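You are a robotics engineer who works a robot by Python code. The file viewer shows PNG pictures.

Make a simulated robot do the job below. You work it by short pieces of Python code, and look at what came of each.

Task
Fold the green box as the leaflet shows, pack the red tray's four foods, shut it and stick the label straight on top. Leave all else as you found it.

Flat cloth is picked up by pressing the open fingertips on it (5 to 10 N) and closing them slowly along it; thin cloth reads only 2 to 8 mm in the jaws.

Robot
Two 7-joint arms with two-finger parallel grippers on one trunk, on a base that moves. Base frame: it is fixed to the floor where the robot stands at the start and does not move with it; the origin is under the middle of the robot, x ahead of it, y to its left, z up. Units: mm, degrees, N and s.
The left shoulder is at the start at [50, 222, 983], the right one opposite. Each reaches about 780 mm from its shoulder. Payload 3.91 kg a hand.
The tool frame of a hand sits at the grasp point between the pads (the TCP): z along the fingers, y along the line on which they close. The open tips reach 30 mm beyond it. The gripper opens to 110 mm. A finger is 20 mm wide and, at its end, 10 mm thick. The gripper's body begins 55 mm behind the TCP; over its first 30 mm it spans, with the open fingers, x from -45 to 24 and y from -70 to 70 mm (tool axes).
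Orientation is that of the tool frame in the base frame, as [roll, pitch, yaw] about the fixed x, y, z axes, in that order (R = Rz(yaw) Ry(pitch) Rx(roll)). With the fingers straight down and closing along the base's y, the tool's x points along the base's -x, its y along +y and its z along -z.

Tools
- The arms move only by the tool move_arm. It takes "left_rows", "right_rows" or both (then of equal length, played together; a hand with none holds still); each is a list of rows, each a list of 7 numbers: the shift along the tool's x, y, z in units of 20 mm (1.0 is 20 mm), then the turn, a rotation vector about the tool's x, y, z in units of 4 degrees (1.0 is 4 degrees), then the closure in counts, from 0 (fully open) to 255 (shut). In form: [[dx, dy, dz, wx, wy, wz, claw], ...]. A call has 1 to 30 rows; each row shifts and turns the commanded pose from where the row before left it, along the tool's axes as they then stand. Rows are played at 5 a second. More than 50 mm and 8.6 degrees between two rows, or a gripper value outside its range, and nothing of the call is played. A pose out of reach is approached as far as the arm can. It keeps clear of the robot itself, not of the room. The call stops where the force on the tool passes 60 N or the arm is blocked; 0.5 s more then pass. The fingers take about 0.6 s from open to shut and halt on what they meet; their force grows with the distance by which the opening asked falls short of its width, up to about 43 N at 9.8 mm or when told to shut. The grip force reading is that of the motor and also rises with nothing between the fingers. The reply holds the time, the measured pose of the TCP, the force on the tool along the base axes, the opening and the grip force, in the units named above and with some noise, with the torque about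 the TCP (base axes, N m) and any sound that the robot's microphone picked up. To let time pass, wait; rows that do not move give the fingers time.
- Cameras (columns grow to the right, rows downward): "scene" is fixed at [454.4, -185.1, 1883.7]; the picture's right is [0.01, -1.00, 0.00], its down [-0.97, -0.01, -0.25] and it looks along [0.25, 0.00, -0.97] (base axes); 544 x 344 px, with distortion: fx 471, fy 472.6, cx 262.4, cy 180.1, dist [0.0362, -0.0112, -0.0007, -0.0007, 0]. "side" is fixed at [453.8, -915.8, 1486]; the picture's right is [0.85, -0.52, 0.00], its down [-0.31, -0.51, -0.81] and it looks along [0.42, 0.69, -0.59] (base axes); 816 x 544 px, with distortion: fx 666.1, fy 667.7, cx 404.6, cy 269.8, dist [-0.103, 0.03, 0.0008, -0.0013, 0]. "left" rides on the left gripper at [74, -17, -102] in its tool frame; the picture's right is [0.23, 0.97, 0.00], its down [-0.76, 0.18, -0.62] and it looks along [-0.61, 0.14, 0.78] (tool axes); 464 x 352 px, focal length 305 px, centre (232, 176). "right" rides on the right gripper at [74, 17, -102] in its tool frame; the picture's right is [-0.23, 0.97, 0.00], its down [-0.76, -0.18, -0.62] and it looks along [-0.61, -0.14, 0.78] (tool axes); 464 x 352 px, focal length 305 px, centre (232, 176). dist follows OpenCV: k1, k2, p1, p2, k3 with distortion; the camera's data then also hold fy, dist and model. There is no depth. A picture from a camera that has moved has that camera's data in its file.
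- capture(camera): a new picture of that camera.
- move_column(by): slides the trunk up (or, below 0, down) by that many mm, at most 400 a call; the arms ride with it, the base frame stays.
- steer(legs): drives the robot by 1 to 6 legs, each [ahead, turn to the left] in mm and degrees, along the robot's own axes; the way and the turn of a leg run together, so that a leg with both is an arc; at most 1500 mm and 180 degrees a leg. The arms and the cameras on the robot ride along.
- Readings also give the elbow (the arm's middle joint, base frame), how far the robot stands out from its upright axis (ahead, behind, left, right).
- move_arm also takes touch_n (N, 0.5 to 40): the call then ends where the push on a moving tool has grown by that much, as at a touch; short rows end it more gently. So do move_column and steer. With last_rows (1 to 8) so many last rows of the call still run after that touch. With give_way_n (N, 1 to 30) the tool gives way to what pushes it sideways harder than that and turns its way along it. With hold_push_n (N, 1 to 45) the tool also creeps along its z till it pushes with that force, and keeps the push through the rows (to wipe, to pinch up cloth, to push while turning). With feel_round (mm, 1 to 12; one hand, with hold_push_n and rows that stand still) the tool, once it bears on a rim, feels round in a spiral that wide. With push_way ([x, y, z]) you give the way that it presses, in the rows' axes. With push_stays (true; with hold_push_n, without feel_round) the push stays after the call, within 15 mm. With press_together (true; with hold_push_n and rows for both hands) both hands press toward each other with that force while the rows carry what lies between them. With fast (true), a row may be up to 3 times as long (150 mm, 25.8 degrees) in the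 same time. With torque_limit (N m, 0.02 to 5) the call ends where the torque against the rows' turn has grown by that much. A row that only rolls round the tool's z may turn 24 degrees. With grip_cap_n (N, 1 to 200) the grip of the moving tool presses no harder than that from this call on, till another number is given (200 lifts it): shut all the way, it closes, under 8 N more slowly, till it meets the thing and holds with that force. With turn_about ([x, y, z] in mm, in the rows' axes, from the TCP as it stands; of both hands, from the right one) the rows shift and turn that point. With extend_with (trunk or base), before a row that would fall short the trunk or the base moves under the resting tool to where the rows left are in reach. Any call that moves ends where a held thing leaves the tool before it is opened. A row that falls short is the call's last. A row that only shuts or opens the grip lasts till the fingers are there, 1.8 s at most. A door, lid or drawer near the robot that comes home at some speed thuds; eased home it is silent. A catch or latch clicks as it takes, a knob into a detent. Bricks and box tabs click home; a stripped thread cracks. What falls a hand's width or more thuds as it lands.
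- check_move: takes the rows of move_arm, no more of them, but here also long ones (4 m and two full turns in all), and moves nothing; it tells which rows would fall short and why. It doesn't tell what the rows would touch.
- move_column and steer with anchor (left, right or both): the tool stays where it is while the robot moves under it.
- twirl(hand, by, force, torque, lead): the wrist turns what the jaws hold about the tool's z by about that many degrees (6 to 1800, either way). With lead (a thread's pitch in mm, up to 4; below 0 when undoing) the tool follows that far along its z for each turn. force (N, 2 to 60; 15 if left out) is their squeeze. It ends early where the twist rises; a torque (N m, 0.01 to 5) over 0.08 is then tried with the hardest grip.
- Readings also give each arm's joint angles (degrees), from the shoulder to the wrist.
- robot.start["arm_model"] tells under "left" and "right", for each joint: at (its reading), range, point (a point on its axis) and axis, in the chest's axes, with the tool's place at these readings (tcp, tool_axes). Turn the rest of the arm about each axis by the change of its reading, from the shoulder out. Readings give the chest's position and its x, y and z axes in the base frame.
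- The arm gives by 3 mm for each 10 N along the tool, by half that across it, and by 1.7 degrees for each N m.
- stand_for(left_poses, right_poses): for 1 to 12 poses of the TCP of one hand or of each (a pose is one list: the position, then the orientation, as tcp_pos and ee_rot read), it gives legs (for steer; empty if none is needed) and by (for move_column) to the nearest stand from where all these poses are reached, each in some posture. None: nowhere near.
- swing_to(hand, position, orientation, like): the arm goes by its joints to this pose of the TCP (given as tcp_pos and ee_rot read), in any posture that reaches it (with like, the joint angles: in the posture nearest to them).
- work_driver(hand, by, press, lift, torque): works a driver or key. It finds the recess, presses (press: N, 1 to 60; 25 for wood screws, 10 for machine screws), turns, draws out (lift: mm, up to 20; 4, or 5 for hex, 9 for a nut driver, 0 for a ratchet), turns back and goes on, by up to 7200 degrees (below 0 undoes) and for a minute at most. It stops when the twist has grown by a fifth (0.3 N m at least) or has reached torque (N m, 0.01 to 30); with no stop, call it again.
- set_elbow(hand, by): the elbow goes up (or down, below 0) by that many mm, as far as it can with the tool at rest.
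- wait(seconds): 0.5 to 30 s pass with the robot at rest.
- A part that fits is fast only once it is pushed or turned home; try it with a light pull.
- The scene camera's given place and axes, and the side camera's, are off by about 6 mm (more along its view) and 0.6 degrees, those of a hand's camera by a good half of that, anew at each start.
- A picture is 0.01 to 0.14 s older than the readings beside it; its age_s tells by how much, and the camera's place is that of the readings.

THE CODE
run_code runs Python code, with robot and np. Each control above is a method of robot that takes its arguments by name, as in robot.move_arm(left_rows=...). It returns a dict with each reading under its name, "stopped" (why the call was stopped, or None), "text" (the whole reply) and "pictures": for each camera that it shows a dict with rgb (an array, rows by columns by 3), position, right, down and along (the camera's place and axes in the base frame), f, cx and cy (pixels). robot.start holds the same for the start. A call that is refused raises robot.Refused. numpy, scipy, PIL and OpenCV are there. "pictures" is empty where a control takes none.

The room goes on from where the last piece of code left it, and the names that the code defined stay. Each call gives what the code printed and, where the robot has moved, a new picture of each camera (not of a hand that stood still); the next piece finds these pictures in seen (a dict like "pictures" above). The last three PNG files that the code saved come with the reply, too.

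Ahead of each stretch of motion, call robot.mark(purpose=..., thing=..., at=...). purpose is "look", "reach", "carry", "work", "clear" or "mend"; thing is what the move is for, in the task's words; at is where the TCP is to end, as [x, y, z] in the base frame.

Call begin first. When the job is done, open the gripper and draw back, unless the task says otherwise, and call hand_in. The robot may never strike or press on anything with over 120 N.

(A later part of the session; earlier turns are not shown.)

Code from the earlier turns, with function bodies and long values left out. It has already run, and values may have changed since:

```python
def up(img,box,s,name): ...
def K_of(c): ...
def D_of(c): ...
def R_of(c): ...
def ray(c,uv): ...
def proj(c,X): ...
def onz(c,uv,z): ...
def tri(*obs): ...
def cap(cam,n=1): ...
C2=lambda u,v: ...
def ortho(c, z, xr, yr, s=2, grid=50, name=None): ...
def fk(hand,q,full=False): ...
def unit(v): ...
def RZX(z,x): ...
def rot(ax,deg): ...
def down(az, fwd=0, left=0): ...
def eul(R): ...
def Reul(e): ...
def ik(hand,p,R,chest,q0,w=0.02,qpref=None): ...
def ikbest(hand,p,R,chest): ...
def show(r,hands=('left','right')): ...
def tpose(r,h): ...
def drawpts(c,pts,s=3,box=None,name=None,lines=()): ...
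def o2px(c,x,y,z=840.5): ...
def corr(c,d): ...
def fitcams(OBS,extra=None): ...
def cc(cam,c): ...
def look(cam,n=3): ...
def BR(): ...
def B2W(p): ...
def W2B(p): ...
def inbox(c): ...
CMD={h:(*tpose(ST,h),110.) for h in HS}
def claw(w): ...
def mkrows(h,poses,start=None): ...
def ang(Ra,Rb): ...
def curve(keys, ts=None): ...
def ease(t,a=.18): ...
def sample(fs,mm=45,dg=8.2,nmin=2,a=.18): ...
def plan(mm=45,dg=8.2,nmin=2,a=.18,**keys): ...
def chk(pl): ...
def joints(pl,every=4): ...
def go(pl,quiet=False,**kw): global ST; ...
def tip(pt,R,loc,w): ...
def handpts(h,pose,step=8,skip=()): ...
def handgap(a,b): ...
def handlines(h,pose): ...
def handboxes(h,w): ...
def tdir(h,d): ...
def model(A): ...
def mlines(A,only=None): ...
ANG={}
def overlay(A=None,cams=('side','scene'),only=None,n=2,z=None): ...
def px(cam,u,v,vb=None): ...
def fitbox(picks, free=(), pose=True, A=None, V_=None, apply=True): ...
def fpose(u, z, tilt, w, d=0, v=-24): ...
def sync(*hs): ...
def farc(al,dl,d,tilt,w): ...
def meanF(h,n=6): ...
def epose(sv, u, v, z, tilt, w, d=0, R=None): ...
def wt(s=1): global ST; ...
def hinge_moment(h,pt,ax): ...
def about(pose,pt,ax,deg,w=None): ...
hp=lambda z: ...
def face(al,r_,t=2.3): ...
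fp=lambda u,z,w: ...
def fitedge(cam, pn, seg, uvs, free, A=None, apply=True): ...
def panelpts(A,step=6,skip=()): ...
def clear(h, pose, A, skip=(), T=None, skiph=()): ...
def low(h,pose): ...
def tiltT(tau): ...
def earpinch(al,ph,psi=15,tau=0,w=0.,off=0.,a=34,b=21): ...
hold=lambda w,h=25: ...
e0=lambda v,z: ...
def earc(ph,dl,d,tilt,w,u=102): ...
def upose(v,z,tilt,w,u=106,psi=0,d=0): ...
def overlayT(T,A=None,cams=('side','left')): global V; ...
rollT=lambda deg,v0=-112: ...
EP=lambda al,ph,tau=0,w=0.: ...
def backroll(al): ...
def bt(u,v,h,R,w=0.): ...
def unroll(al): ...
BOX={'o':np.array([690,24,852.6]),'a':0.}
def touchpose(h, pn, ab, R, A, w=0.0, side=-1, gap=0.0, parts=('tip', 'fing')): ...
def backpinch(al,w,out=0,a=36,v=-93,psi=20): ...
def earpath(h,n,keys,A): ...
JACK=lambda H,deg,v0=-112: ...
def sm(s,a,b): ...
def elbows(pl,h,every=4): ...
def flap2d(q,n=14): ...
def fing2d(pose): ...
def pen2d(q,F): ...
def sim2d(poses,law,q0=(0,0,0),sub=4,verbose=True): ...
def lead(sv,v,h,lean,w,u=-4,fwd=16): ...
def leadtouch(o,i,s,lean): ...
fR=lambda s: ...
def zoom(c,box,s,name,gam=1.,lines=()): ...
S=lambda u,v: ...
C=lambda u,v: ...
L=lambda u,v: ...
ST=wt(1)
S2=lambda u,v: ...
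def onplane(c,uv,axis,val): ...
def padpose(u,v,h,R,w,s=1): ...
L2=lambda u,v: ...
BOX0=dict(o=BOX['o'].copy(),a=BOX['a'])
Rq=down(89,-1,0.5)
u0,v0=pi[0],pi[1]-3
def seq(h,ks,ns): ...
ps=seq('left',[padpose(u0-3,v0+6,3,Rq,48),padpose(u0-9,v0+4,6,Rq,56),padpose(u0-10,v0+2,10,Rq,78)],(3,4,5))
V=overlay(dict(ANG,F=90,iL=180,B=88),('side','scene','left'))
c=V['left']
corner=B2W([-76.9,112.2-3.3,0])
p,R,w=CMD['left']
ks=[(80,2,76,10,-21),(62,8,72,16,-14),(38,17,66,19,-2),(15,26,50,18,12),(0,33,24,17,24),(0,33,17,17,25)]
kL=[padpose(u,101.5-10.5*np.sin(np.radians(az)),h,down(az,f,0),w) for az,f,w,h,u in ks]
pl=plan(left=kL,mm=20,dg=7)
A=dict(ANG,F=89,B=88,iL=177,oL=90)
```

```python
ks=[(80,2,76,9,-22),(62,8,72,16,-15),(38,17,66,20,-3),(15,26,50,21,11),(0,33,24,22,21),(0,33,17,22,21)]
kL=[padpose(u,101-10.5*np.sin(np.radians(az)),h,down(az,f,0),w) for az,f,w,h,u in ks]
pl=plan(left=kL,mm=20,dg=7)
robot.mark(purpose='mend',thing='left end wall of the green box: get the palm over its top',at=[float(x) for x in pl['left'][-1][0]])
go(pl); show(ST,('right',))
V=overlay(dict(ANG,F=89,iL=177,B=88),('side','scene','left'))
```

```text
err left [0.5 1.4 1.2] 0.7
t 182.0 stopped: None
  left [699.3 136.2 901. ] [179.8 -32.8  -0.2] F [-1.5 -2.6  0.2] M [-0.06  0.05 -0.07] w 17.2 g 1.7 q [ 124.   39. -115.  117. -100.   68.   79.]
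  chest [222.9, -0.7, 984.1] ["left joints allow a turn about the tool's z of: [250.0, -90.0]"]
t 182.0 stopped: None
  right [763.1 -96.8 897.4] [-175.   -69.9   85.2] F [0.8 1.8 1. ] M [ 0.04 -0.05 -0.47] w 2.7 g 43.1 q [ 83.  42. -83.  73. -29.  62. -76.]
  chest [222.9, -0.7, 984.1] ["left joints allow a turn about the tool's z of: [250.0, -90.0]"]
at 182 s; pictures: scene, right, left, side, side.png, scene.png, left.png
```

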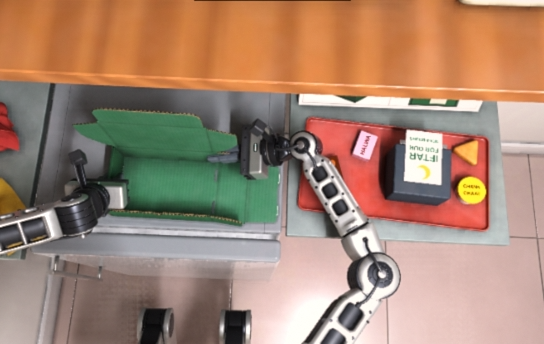

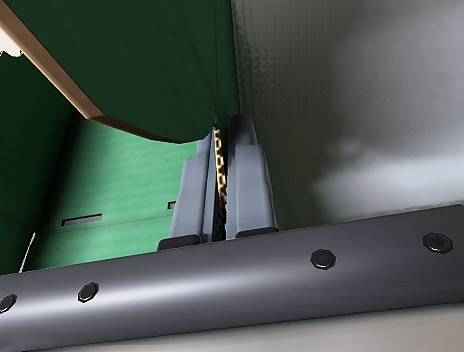

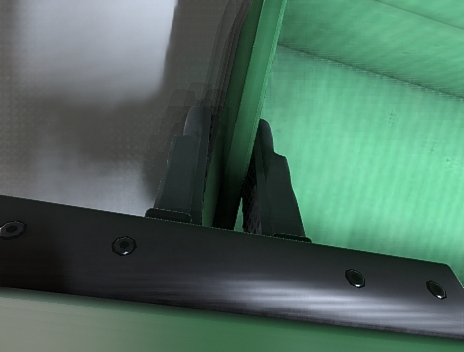

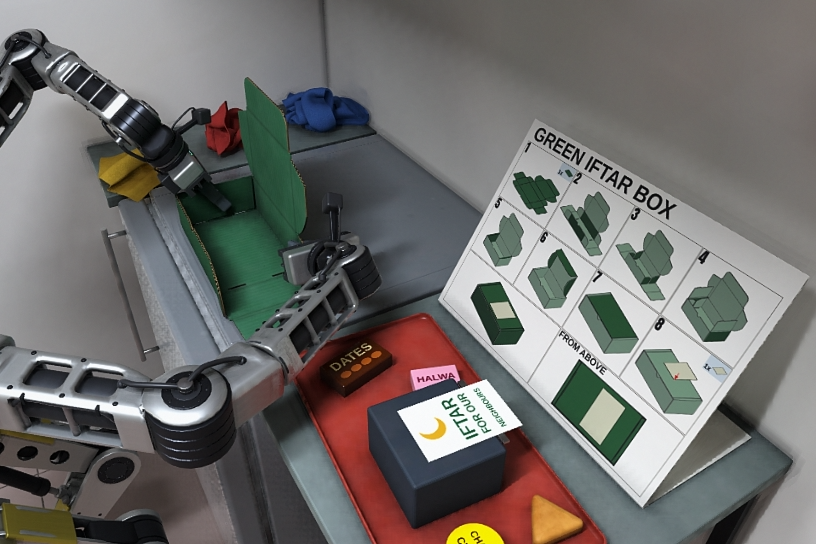

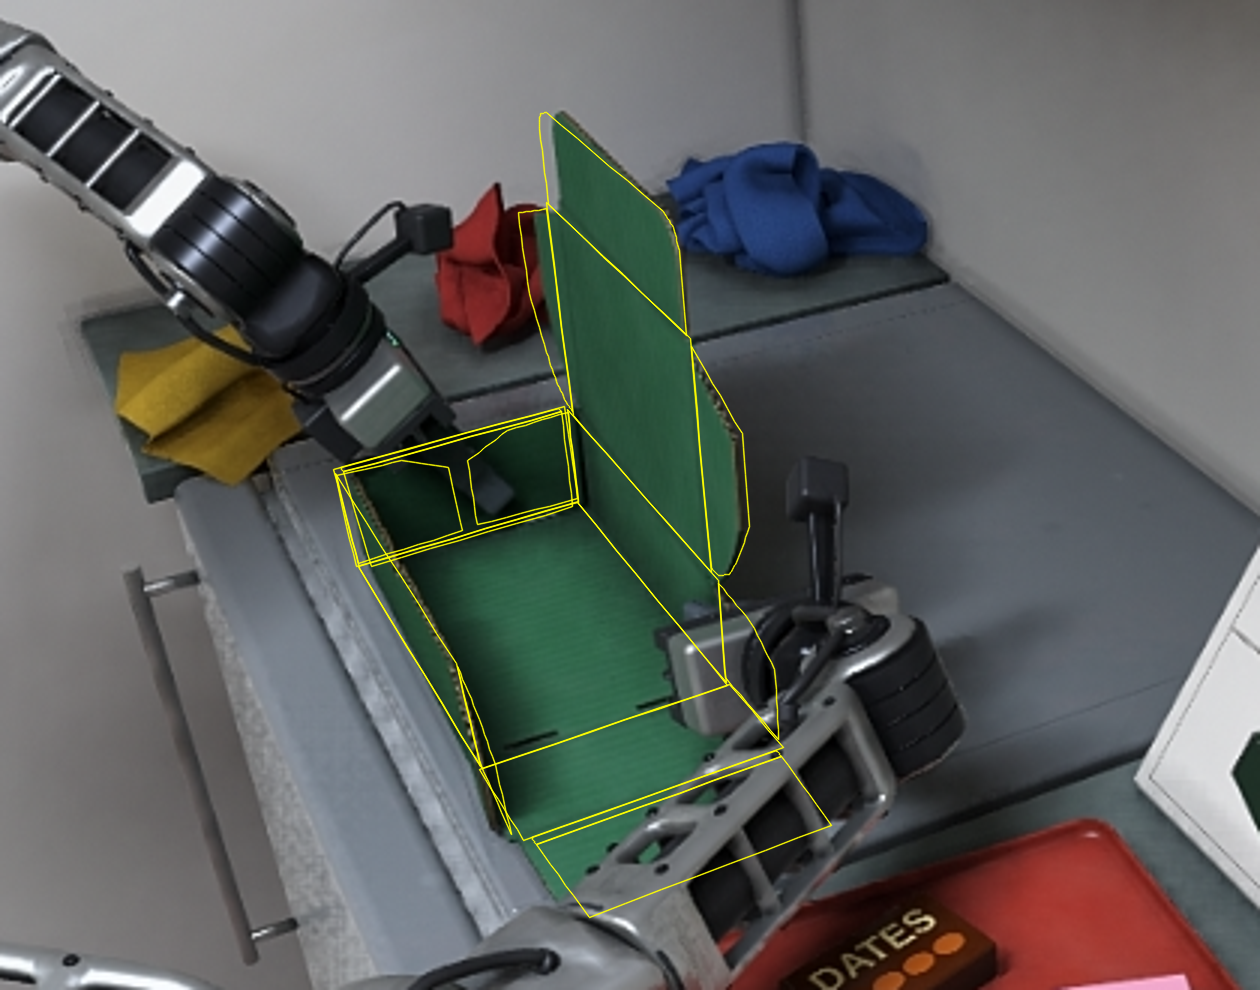

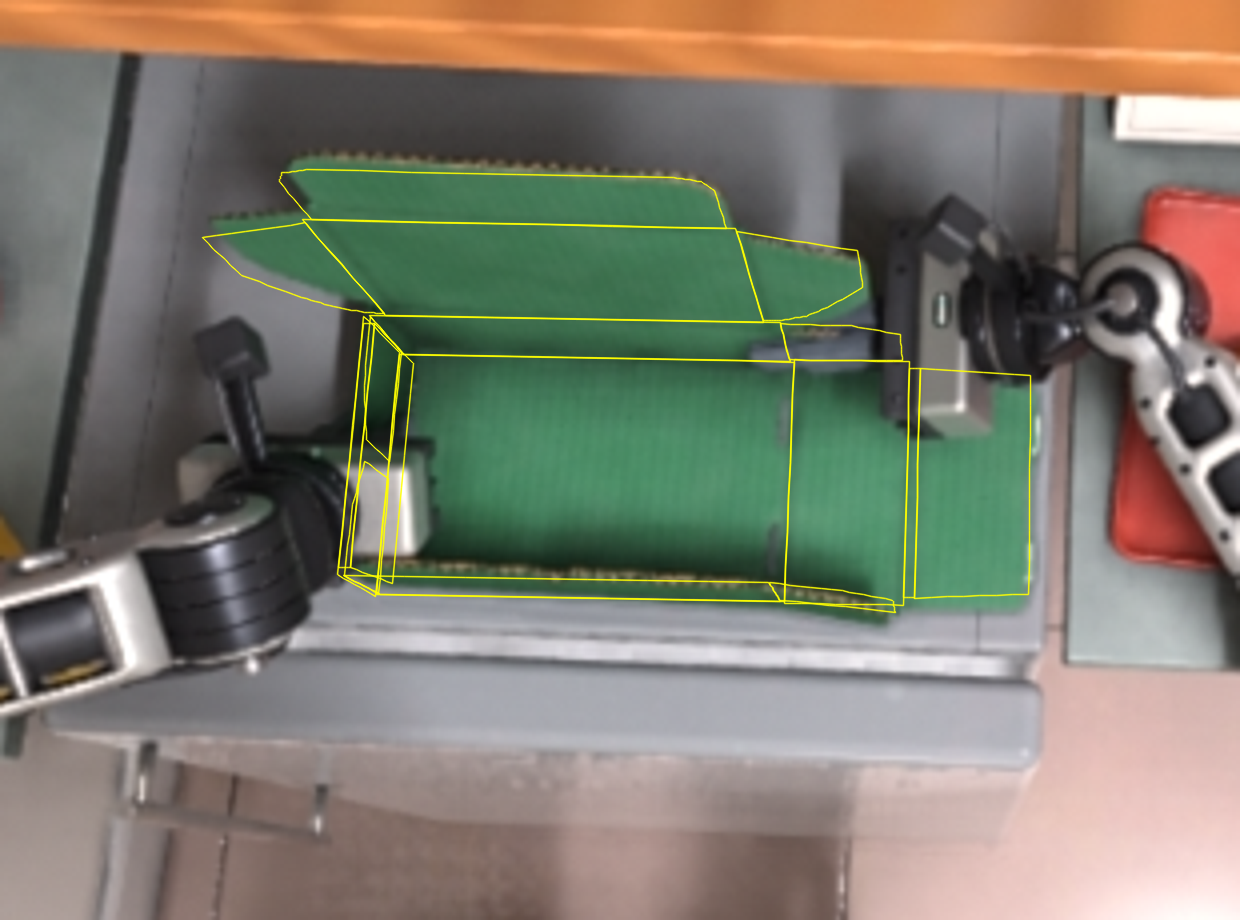

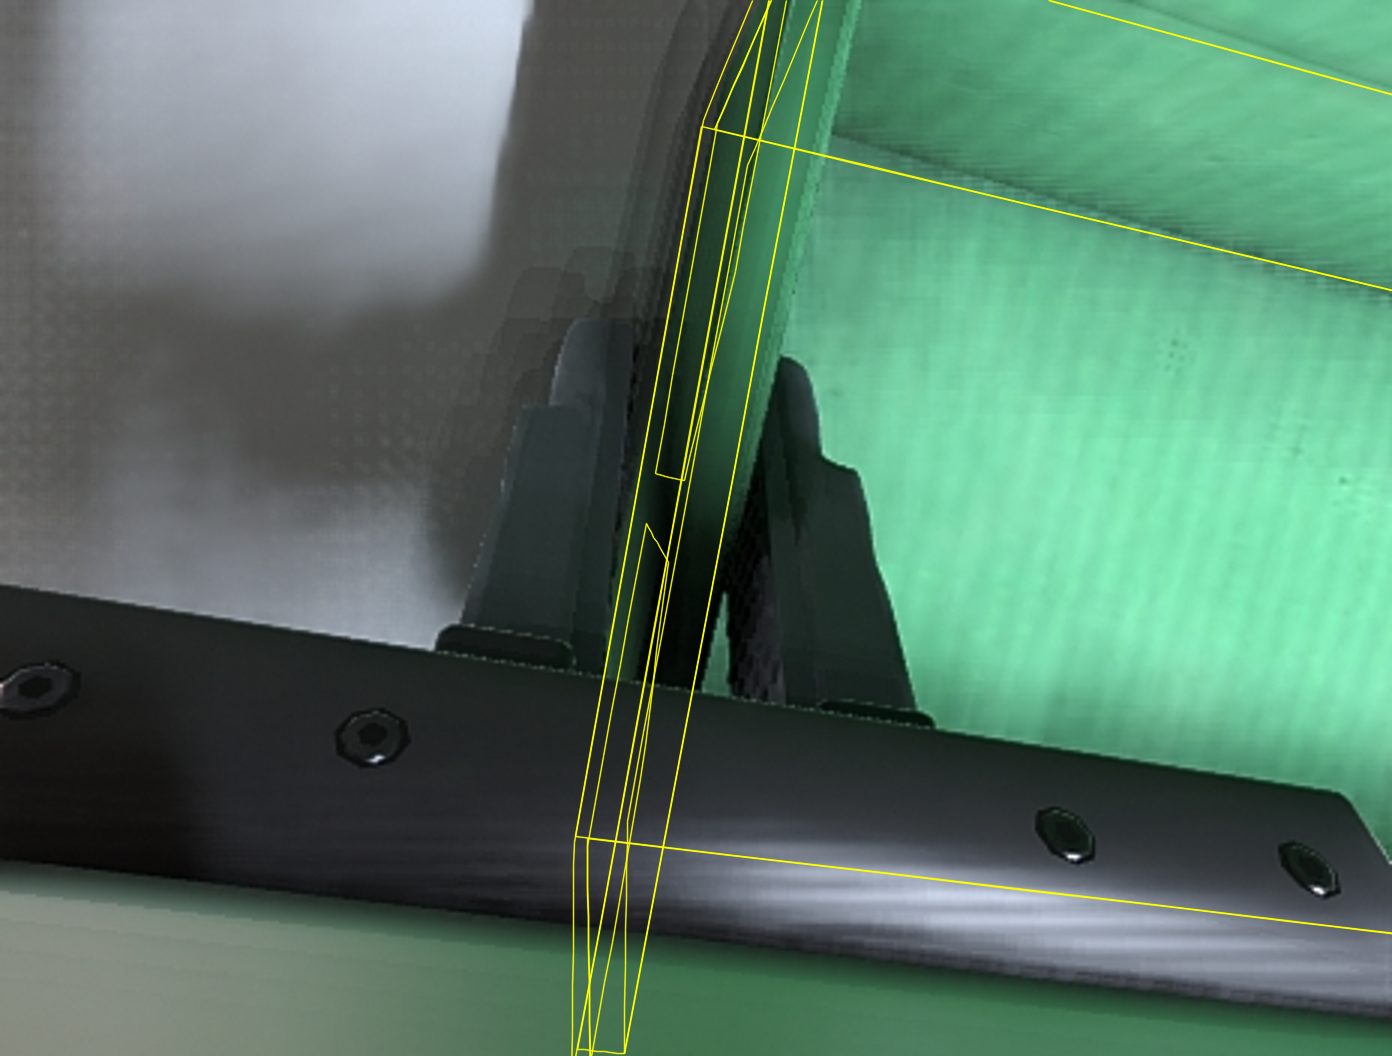

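```python
Rp=down(0,33,0)
ps=seq('left',[bt(15,107.5,20,Rp,11)],(6,))
go({'left':ps+[ps[-1]]*2}); show(ST,('right',))
V={k:look(k,4) for k in ('side','left')}
zoom(V['left'],(120,0,330,250),5,'b.png',.55); zoom(V['side'],(160,160,260,245),11,'a.png',.65)
```

```text
err left [2.  0.4 2.5] 0.5
t 183.7 stopped: None
  left [694.8 133.2 900.3] [179.5 -33.1   0.4] F [-0.4 -3.2  1.7] M [-0.07 -0.01 -0.03] w 11.9 g 1.6 q [ 124.   39. -114.  118. -100.   68.   81.]
  chest [222.9, -0.6, 984.1] ["left joints allow a turn about the tool's z of: [250.0, -90.0]"]
t 183.7 stopped: None
  right [763.5 -96.5 897.1] [-174.9  -69.8   85.6] F [-0.3  3.   0.2] M [ 0.2  -0.11 -0.19] w 2.3 g 42.5 q [ 83.  42. -83.  72. -29.  63. -76.]
  chest [222.9, -0.6, 984.1] ["left joints allow a turn about the tool's z of: [250.0, -90.0]"]
at 184 s; pictures: scene, left, side, b.png, a.png
```

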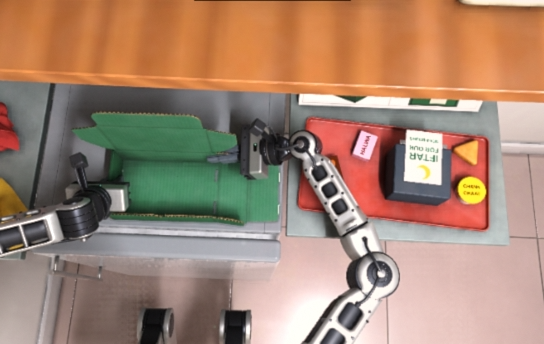

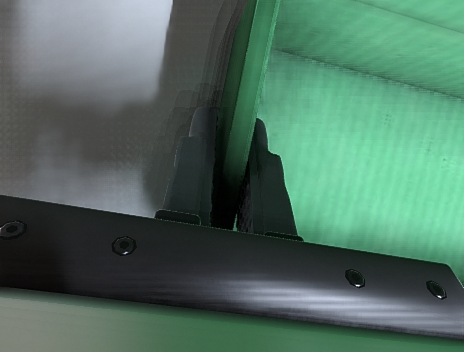

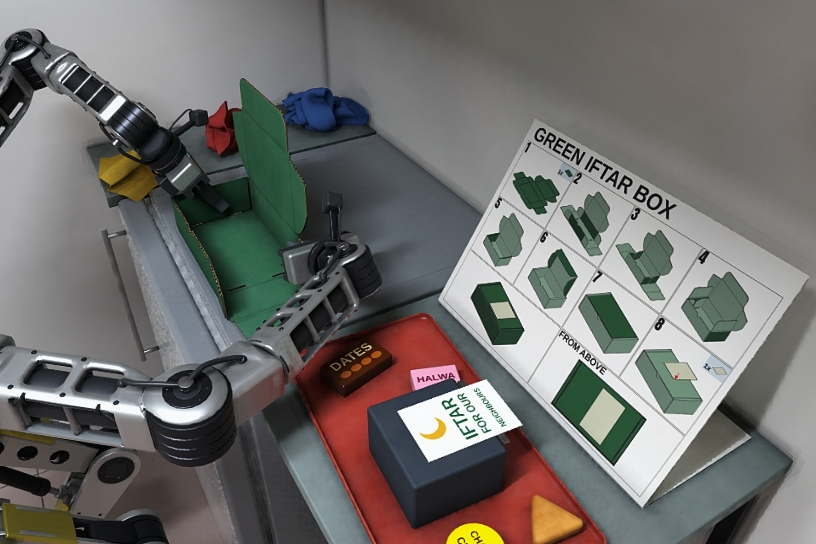

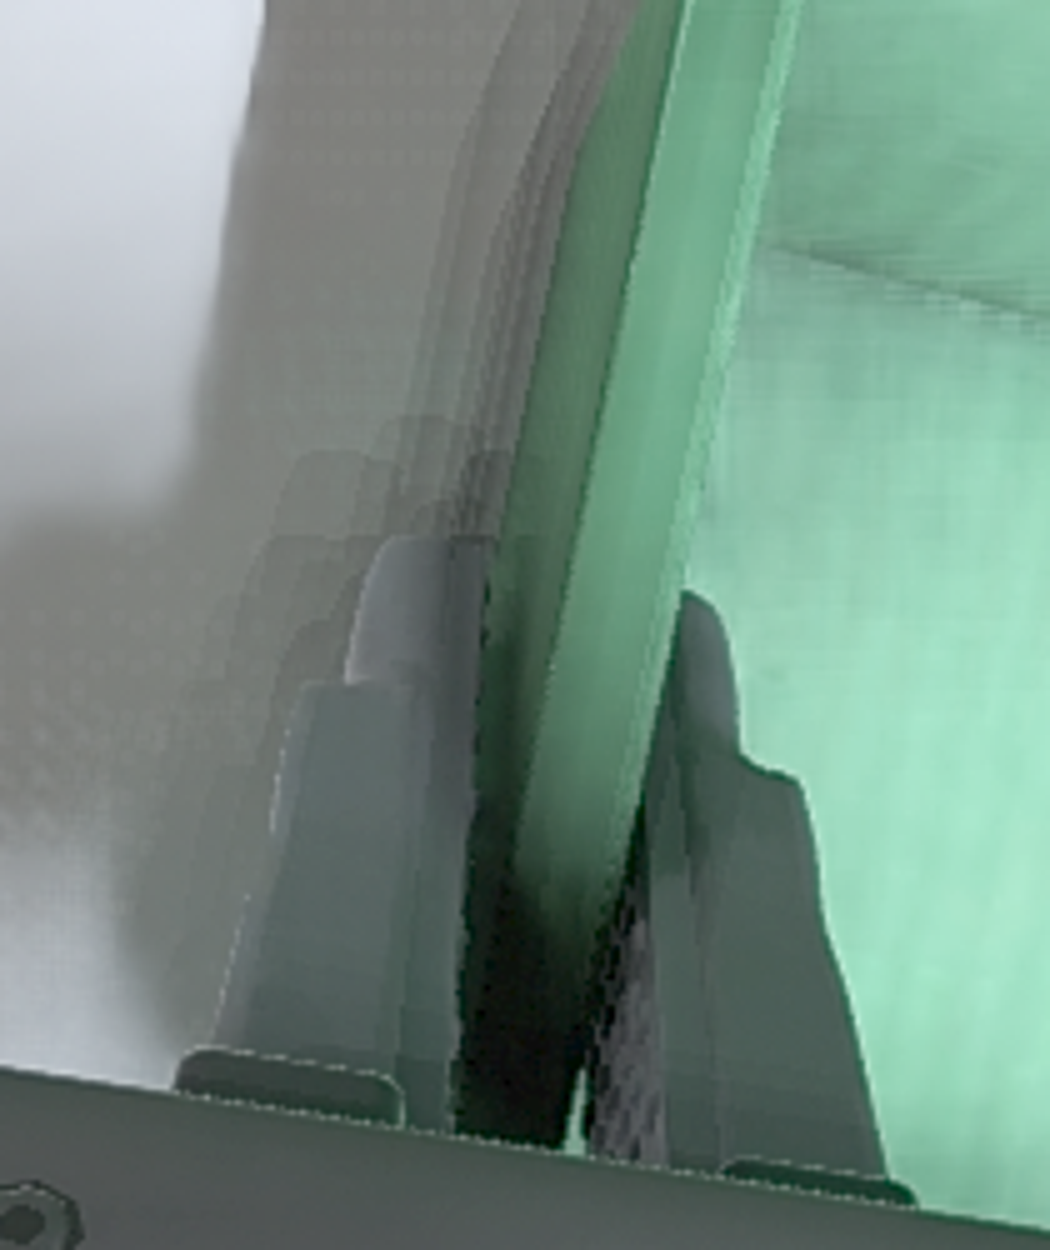

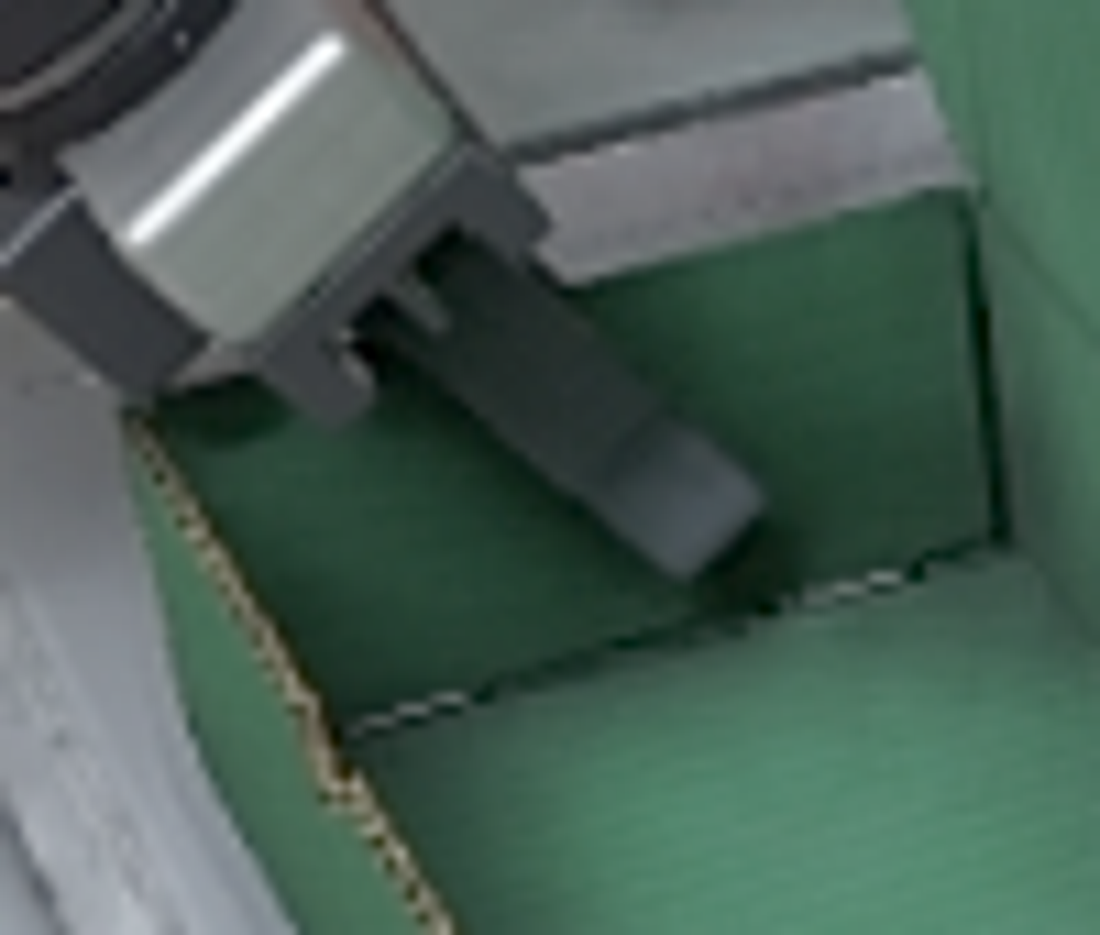

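```python
c=V['left']
for nm,h,uvs in [('foot',-1.3,[(578,160),(492,560)]),('top outer',64.7,[(682,5),(515,850)]),('top inner',66.9,[(803,5),(642,800),(565,1140)])]:
    print(nm,[onplane(c,L(*uv),2,h).round(1) for uv in uvs])
p,R=tpose(ST,'left'); w=11.9
print([W2B(p+R@[0,s*w/2,z]).round(1) for s in (1,-1) for z in (30,-20)])
```

```text
foot [array([ 70.9, 110.4,  -1.3]), array([ 26.4, 111.6,  -1.3])]
top outer [array([ 58.3, 110.6,  64.7]), array([ -0.7, 111. ,  64.7])]
top inner [array([ 59.4, 102.8,  66.9]), array([  4.6, 103.1,  66.9]), array([-20.5, 103.8,  66.9])]
[array([ 17. , 101.7,  22.6]), array([-10.3, 102.1,  64.5]), array([ 17.1, 113.6,  22.5]), array([-10.2, 114. ,  64.4])]
at 184 s; pictures: none, as the robot has not moved
```

```python
Rp=down(0,33,.4)
ps=seq('left',[bt(15,107.3,14,Rp,9.0),bt(15,107.3,-6,Rp,9.0)],(4,10))
robot.mark(purpose='mend',thing='left end wall of the green box: press its top down to seat the tabs',at=[float(x) for x in bt(15,107.3,8.5,Rp,9)[0]])
go({'left':ps+[ps[-1]]*4}); show(ST,('right',))
p,R=tpose(ST,'left'); print('tip',W2B(p+R[:,2]*30).round(1))
V={k:look(k,4) for k in ('side','left')}
zoom(V['left'],(120,0,330,250),5,'b.png',.55); zoom(V['side'],(160,160,260,245),11,'a.png',.65)
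```

```text
err left [-1.1  0.4 15.7] 2.6
t 187.4 stopped: None
  left [691.7 132.8 887.5] [179.5 -30.6   0. ] F [-2.3  1.  31.1] M [-0.12  1.94 -0.19] w 9.9 g 0.9 q [ 123.   39. -114.  117.  -99.   68.   80.]
  chest [221.7, -0.8, 983.2] ["left joints allow a turn about the tool's z of: [260.0, -90.0]"]
t 187.4 stopped: None
  right [762.2 -99.  897.7] [-175.   -69.9   85.7] F [ 0.1  2.3 -0.7] M [ 0.01  0.03 -0.25] w 2.3 g 42.9 q [ 83.  42. -83.  72. -29.  63. -76.]
  chest [221.7, -0.8, 983.2] ["left joints allow a turn about the tool's z of: [260.0, -90.0]"]
tip [ 12.8 107.2   9.1]
at 187 s; pictures: scene, left, side, b.png, a.png
```

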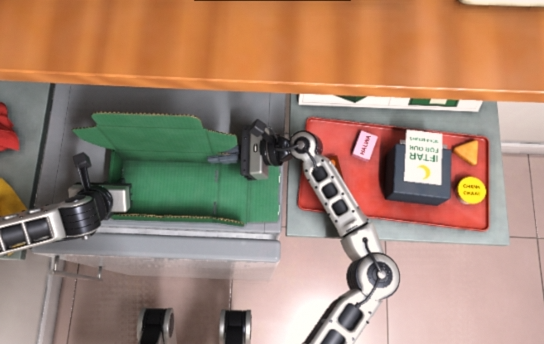

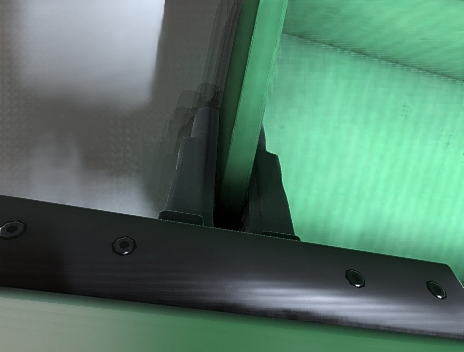

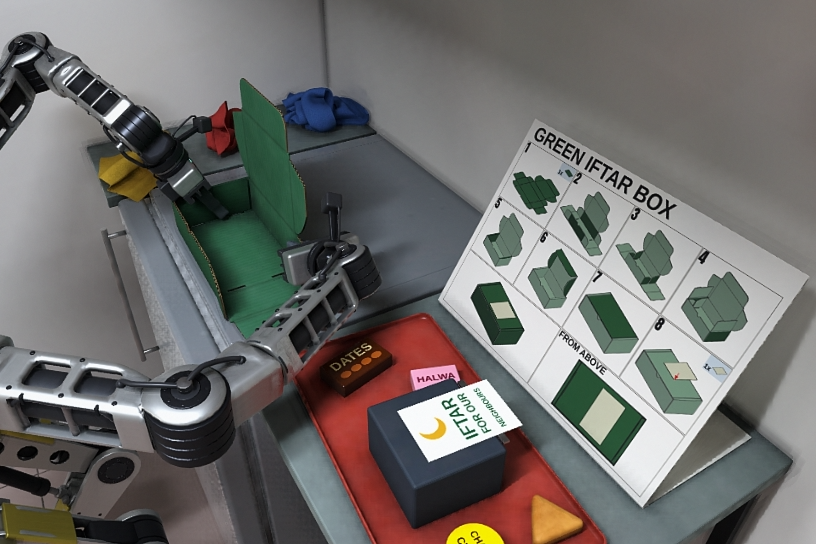

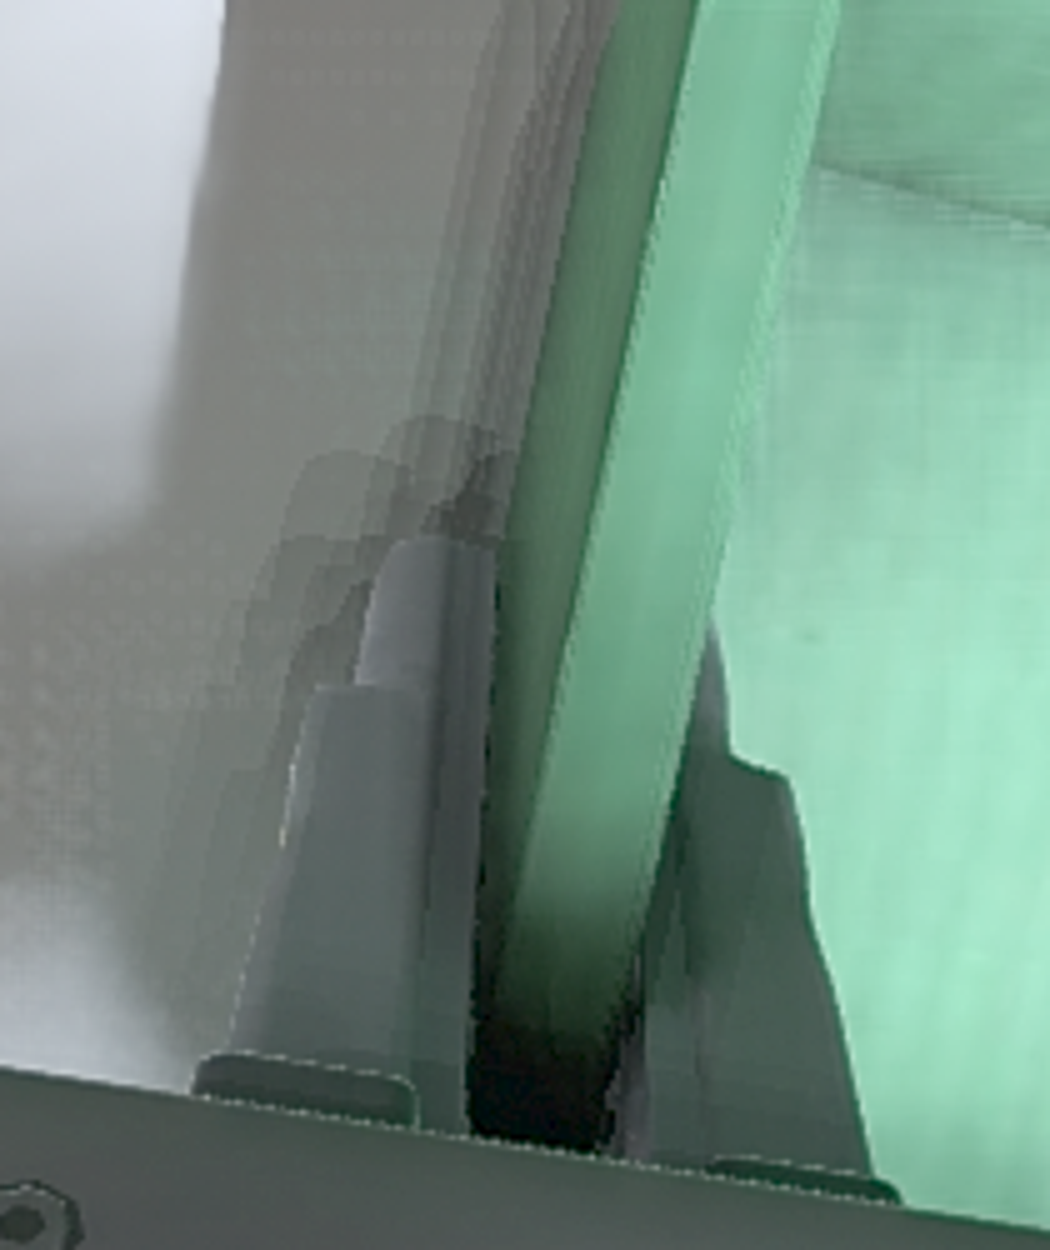

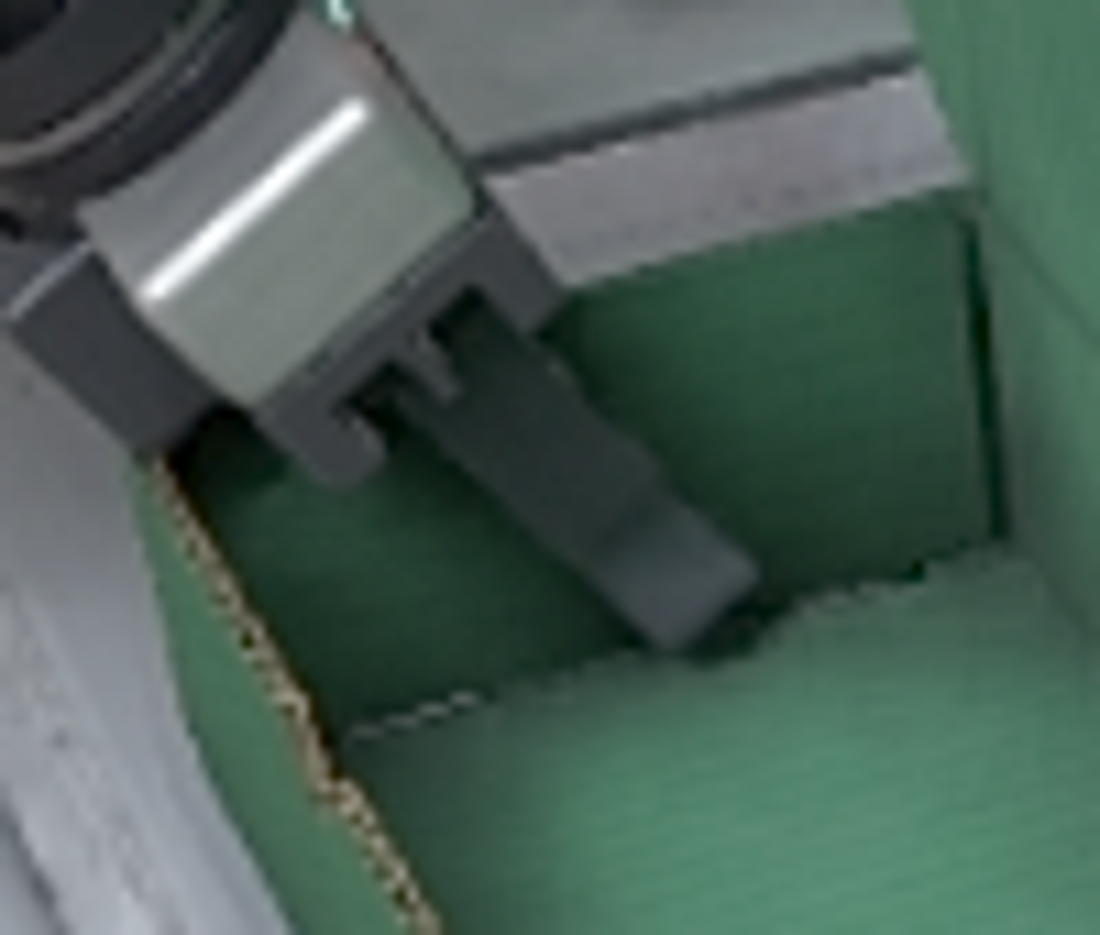

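```python
p,R,w=CMD['left']
go({'left':[(p,R,5.8)]*7}); show(ST,('right',))
p,R=tpose(ST,'left'); print('tip',W2B(p+R[:,2]*30).round(1))
V={k:look(k,4) for k in ('side','left')}
zoom(V['left'],(120,0,330,250),5,'b.png',.55); zoom(V['side'],(160,160,260,245),11,'a.png',.65)
```

```text
err left [-1.3  0.3 15.5] 2.6
t 189.4 stopped: None
  left [691.5 132.7 887.3] [ 1.795e+02 -3.060e+01 -1.000e-01] F [-2.6  1.4 29.7] M [-0.01  1.99 -0.15] w 9.4 g 13.8 q [ 123.   39. -114.  117.  -99.   68.   80.]
  chest [221.8, -0.8, 983.2] ["left joints allow a turn about the tool's z of: [260.0, -90.0]"]
t 189.4 stopped: None
  right [762.4 -99.1 898.2] [-175.   -69.8   85.6] F [ 0.4  1.2 -0.7] M [-0.05  0.04 -0.22] w 2.3 g 43.0 q [ 83.  42. -83.  72. -29.  63. -76.]
  chest [221.8, -0.8, 983.2] ["left joints allow a turn about the tool's z of: [260.0, -90.0]"]
tip [ 12.6 107.1   8.9]
at 189 s; pictures: scene, side, b.png, a.png
```

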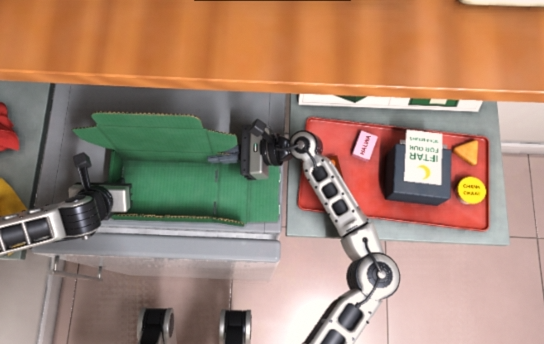

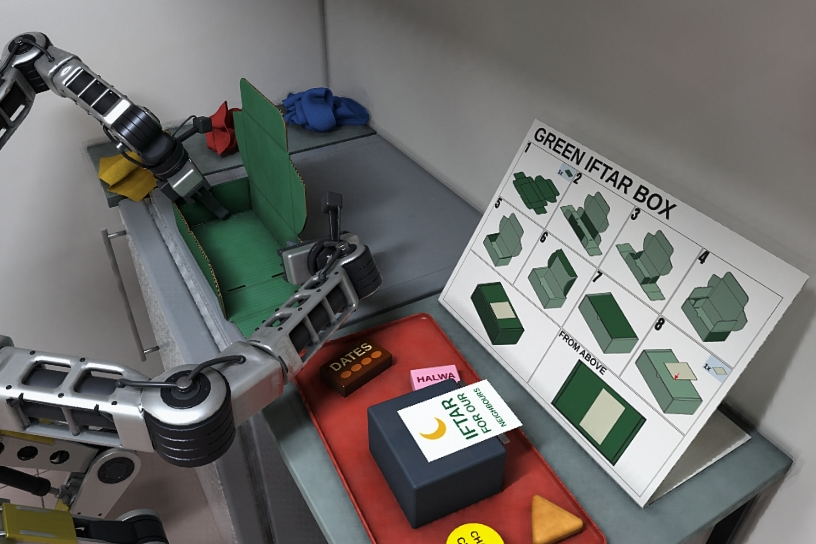

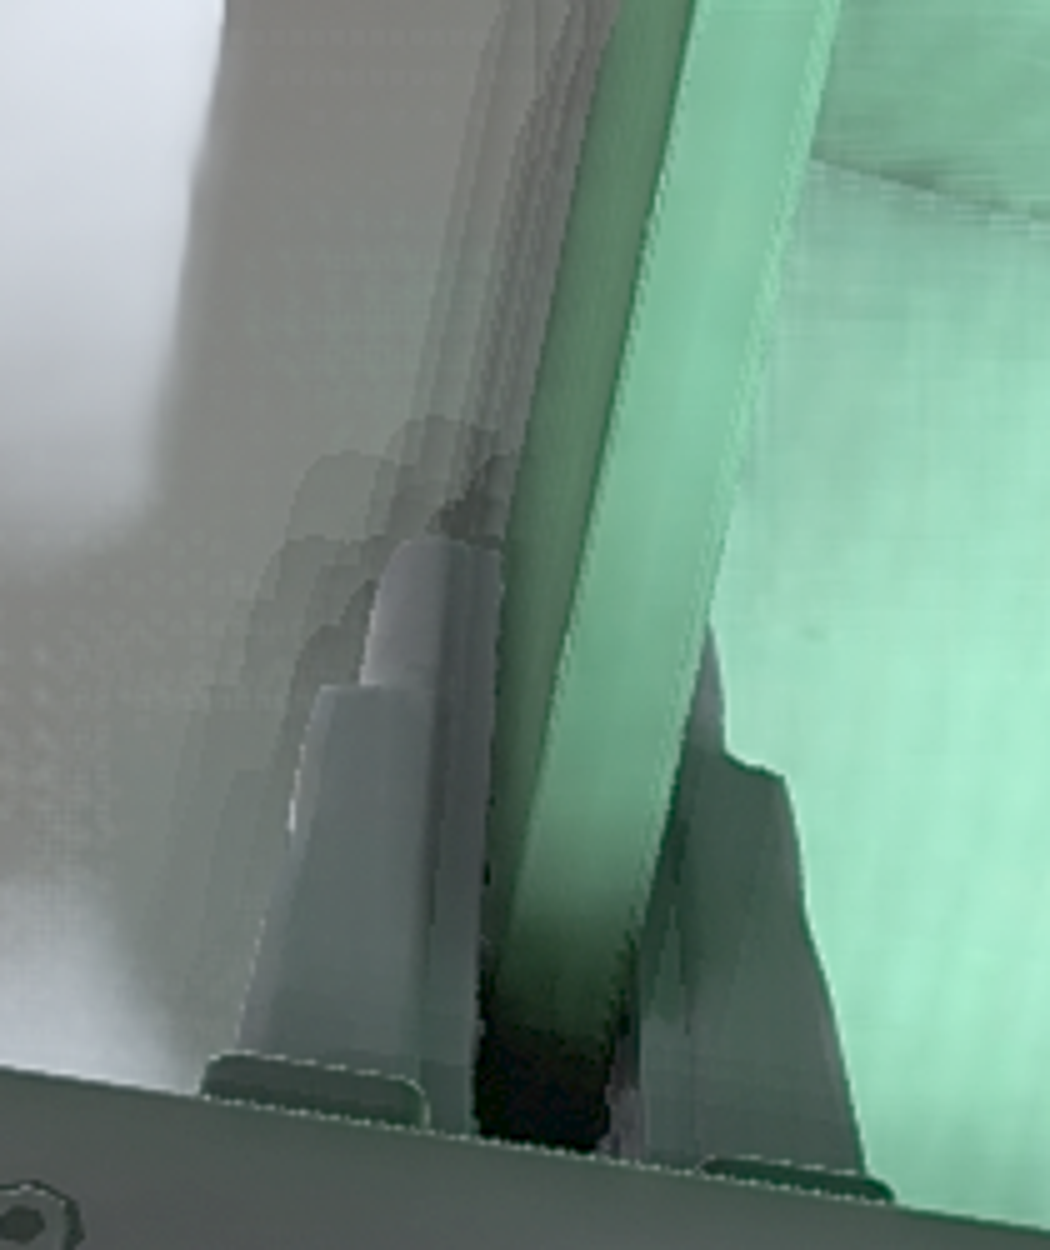

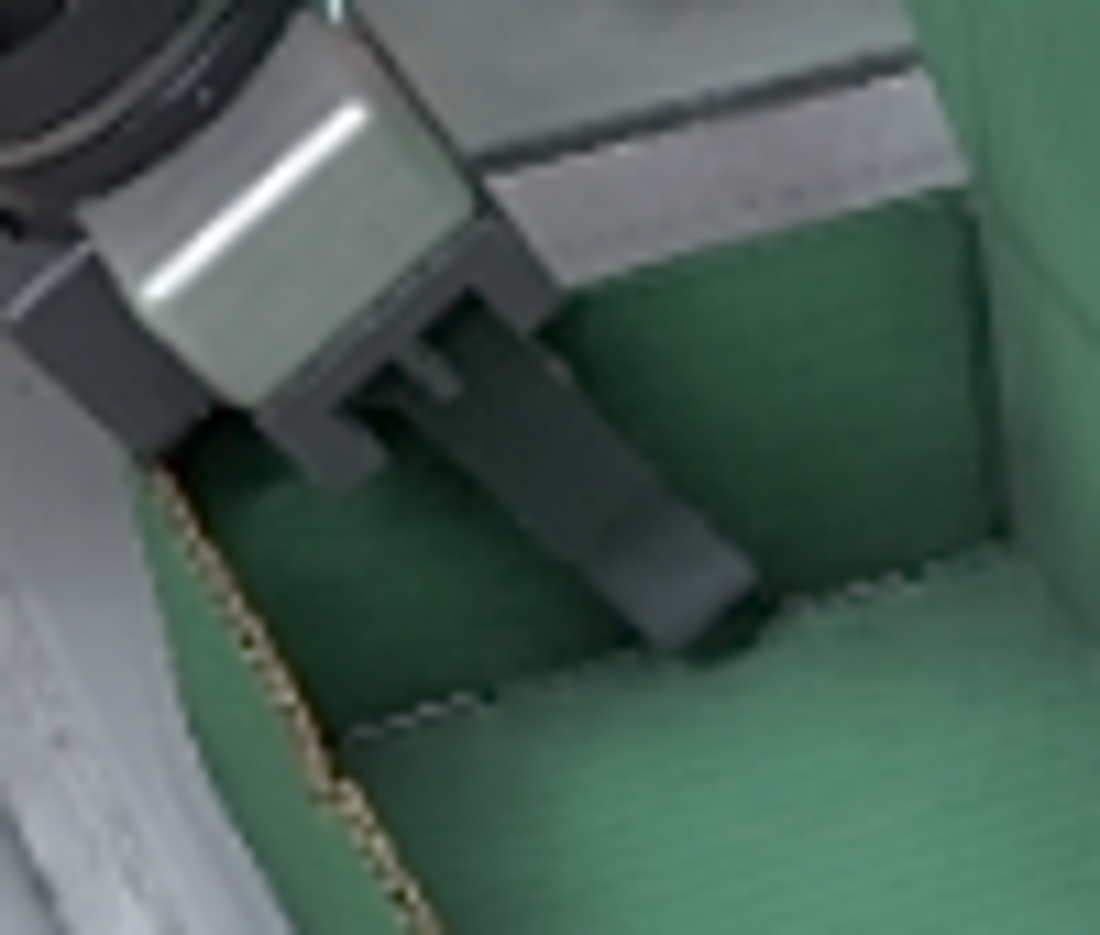

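```python
p,R,w=CMD['left']
robot.mark(purpose='work',thing='left end wall of the green box: check that the tabs hold',at=[float(x) for x in tpose(ST,'left')[0]])
go({'left':[(p,R,w_) for w_ in (12,16,20,20,20,20)]}); show(ST,('right',))
p,R=tpose(ST,'left'); print('tip',W2B(p+R[:,2]*30).round(1))
V={k:look(k,4) for k in ('side','left')}
zoom(V['left'],(120,0,330,250),5,'b.png',.55); zoom(V['side'],(160,160,260,245),11,'a.png',.65)
```

```text
err left [-0.5  1.5 15.2] 3.3
t 191.2 stopped: None
  left [692.3 133.9 887. ] [179.9 -29.8  -0.3] F [0.2 0.3 1.5] M [0.01 0.11 0.03] w 12.0 g 0.0 q [ 123.   38. -114.  116.  -98.   69.   79.]
  chest [223.2, 0.6, 983.8] ["left hand out of reach, approached as far as the arm can: row 1 (row 1: the arm can't take that pose from this posture; short by 0.0 mm and 3.0 degrees)", "left joints allow a turn about the tool's z of: [250.0, -90.0]"]
t 191.2 stopped: None
  right [763.5 -98.4 899.4] [-174.8  -69.9   85.4] F [ 1.   0.2 -0.9] M [ 0.04  0.   -0.24] w 2.3 g 42.5 q [ 83.  42. -83.  72. -29.  63. -76.]
  chest [223.2, 0.6, 983.8] ["left hand out of reach, approached as far as the arm can: row 1 (row 1: the arm can't take that pose from this posture; short by 0.0 mm and 3.0 degrees)", "left joints allow a turn about the tool's z of: [250.0, -90.0]"]
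tip [ 13.1 108.4   8.4]
at 191 s; pictures: scene, left, side, b.png, a.png
```

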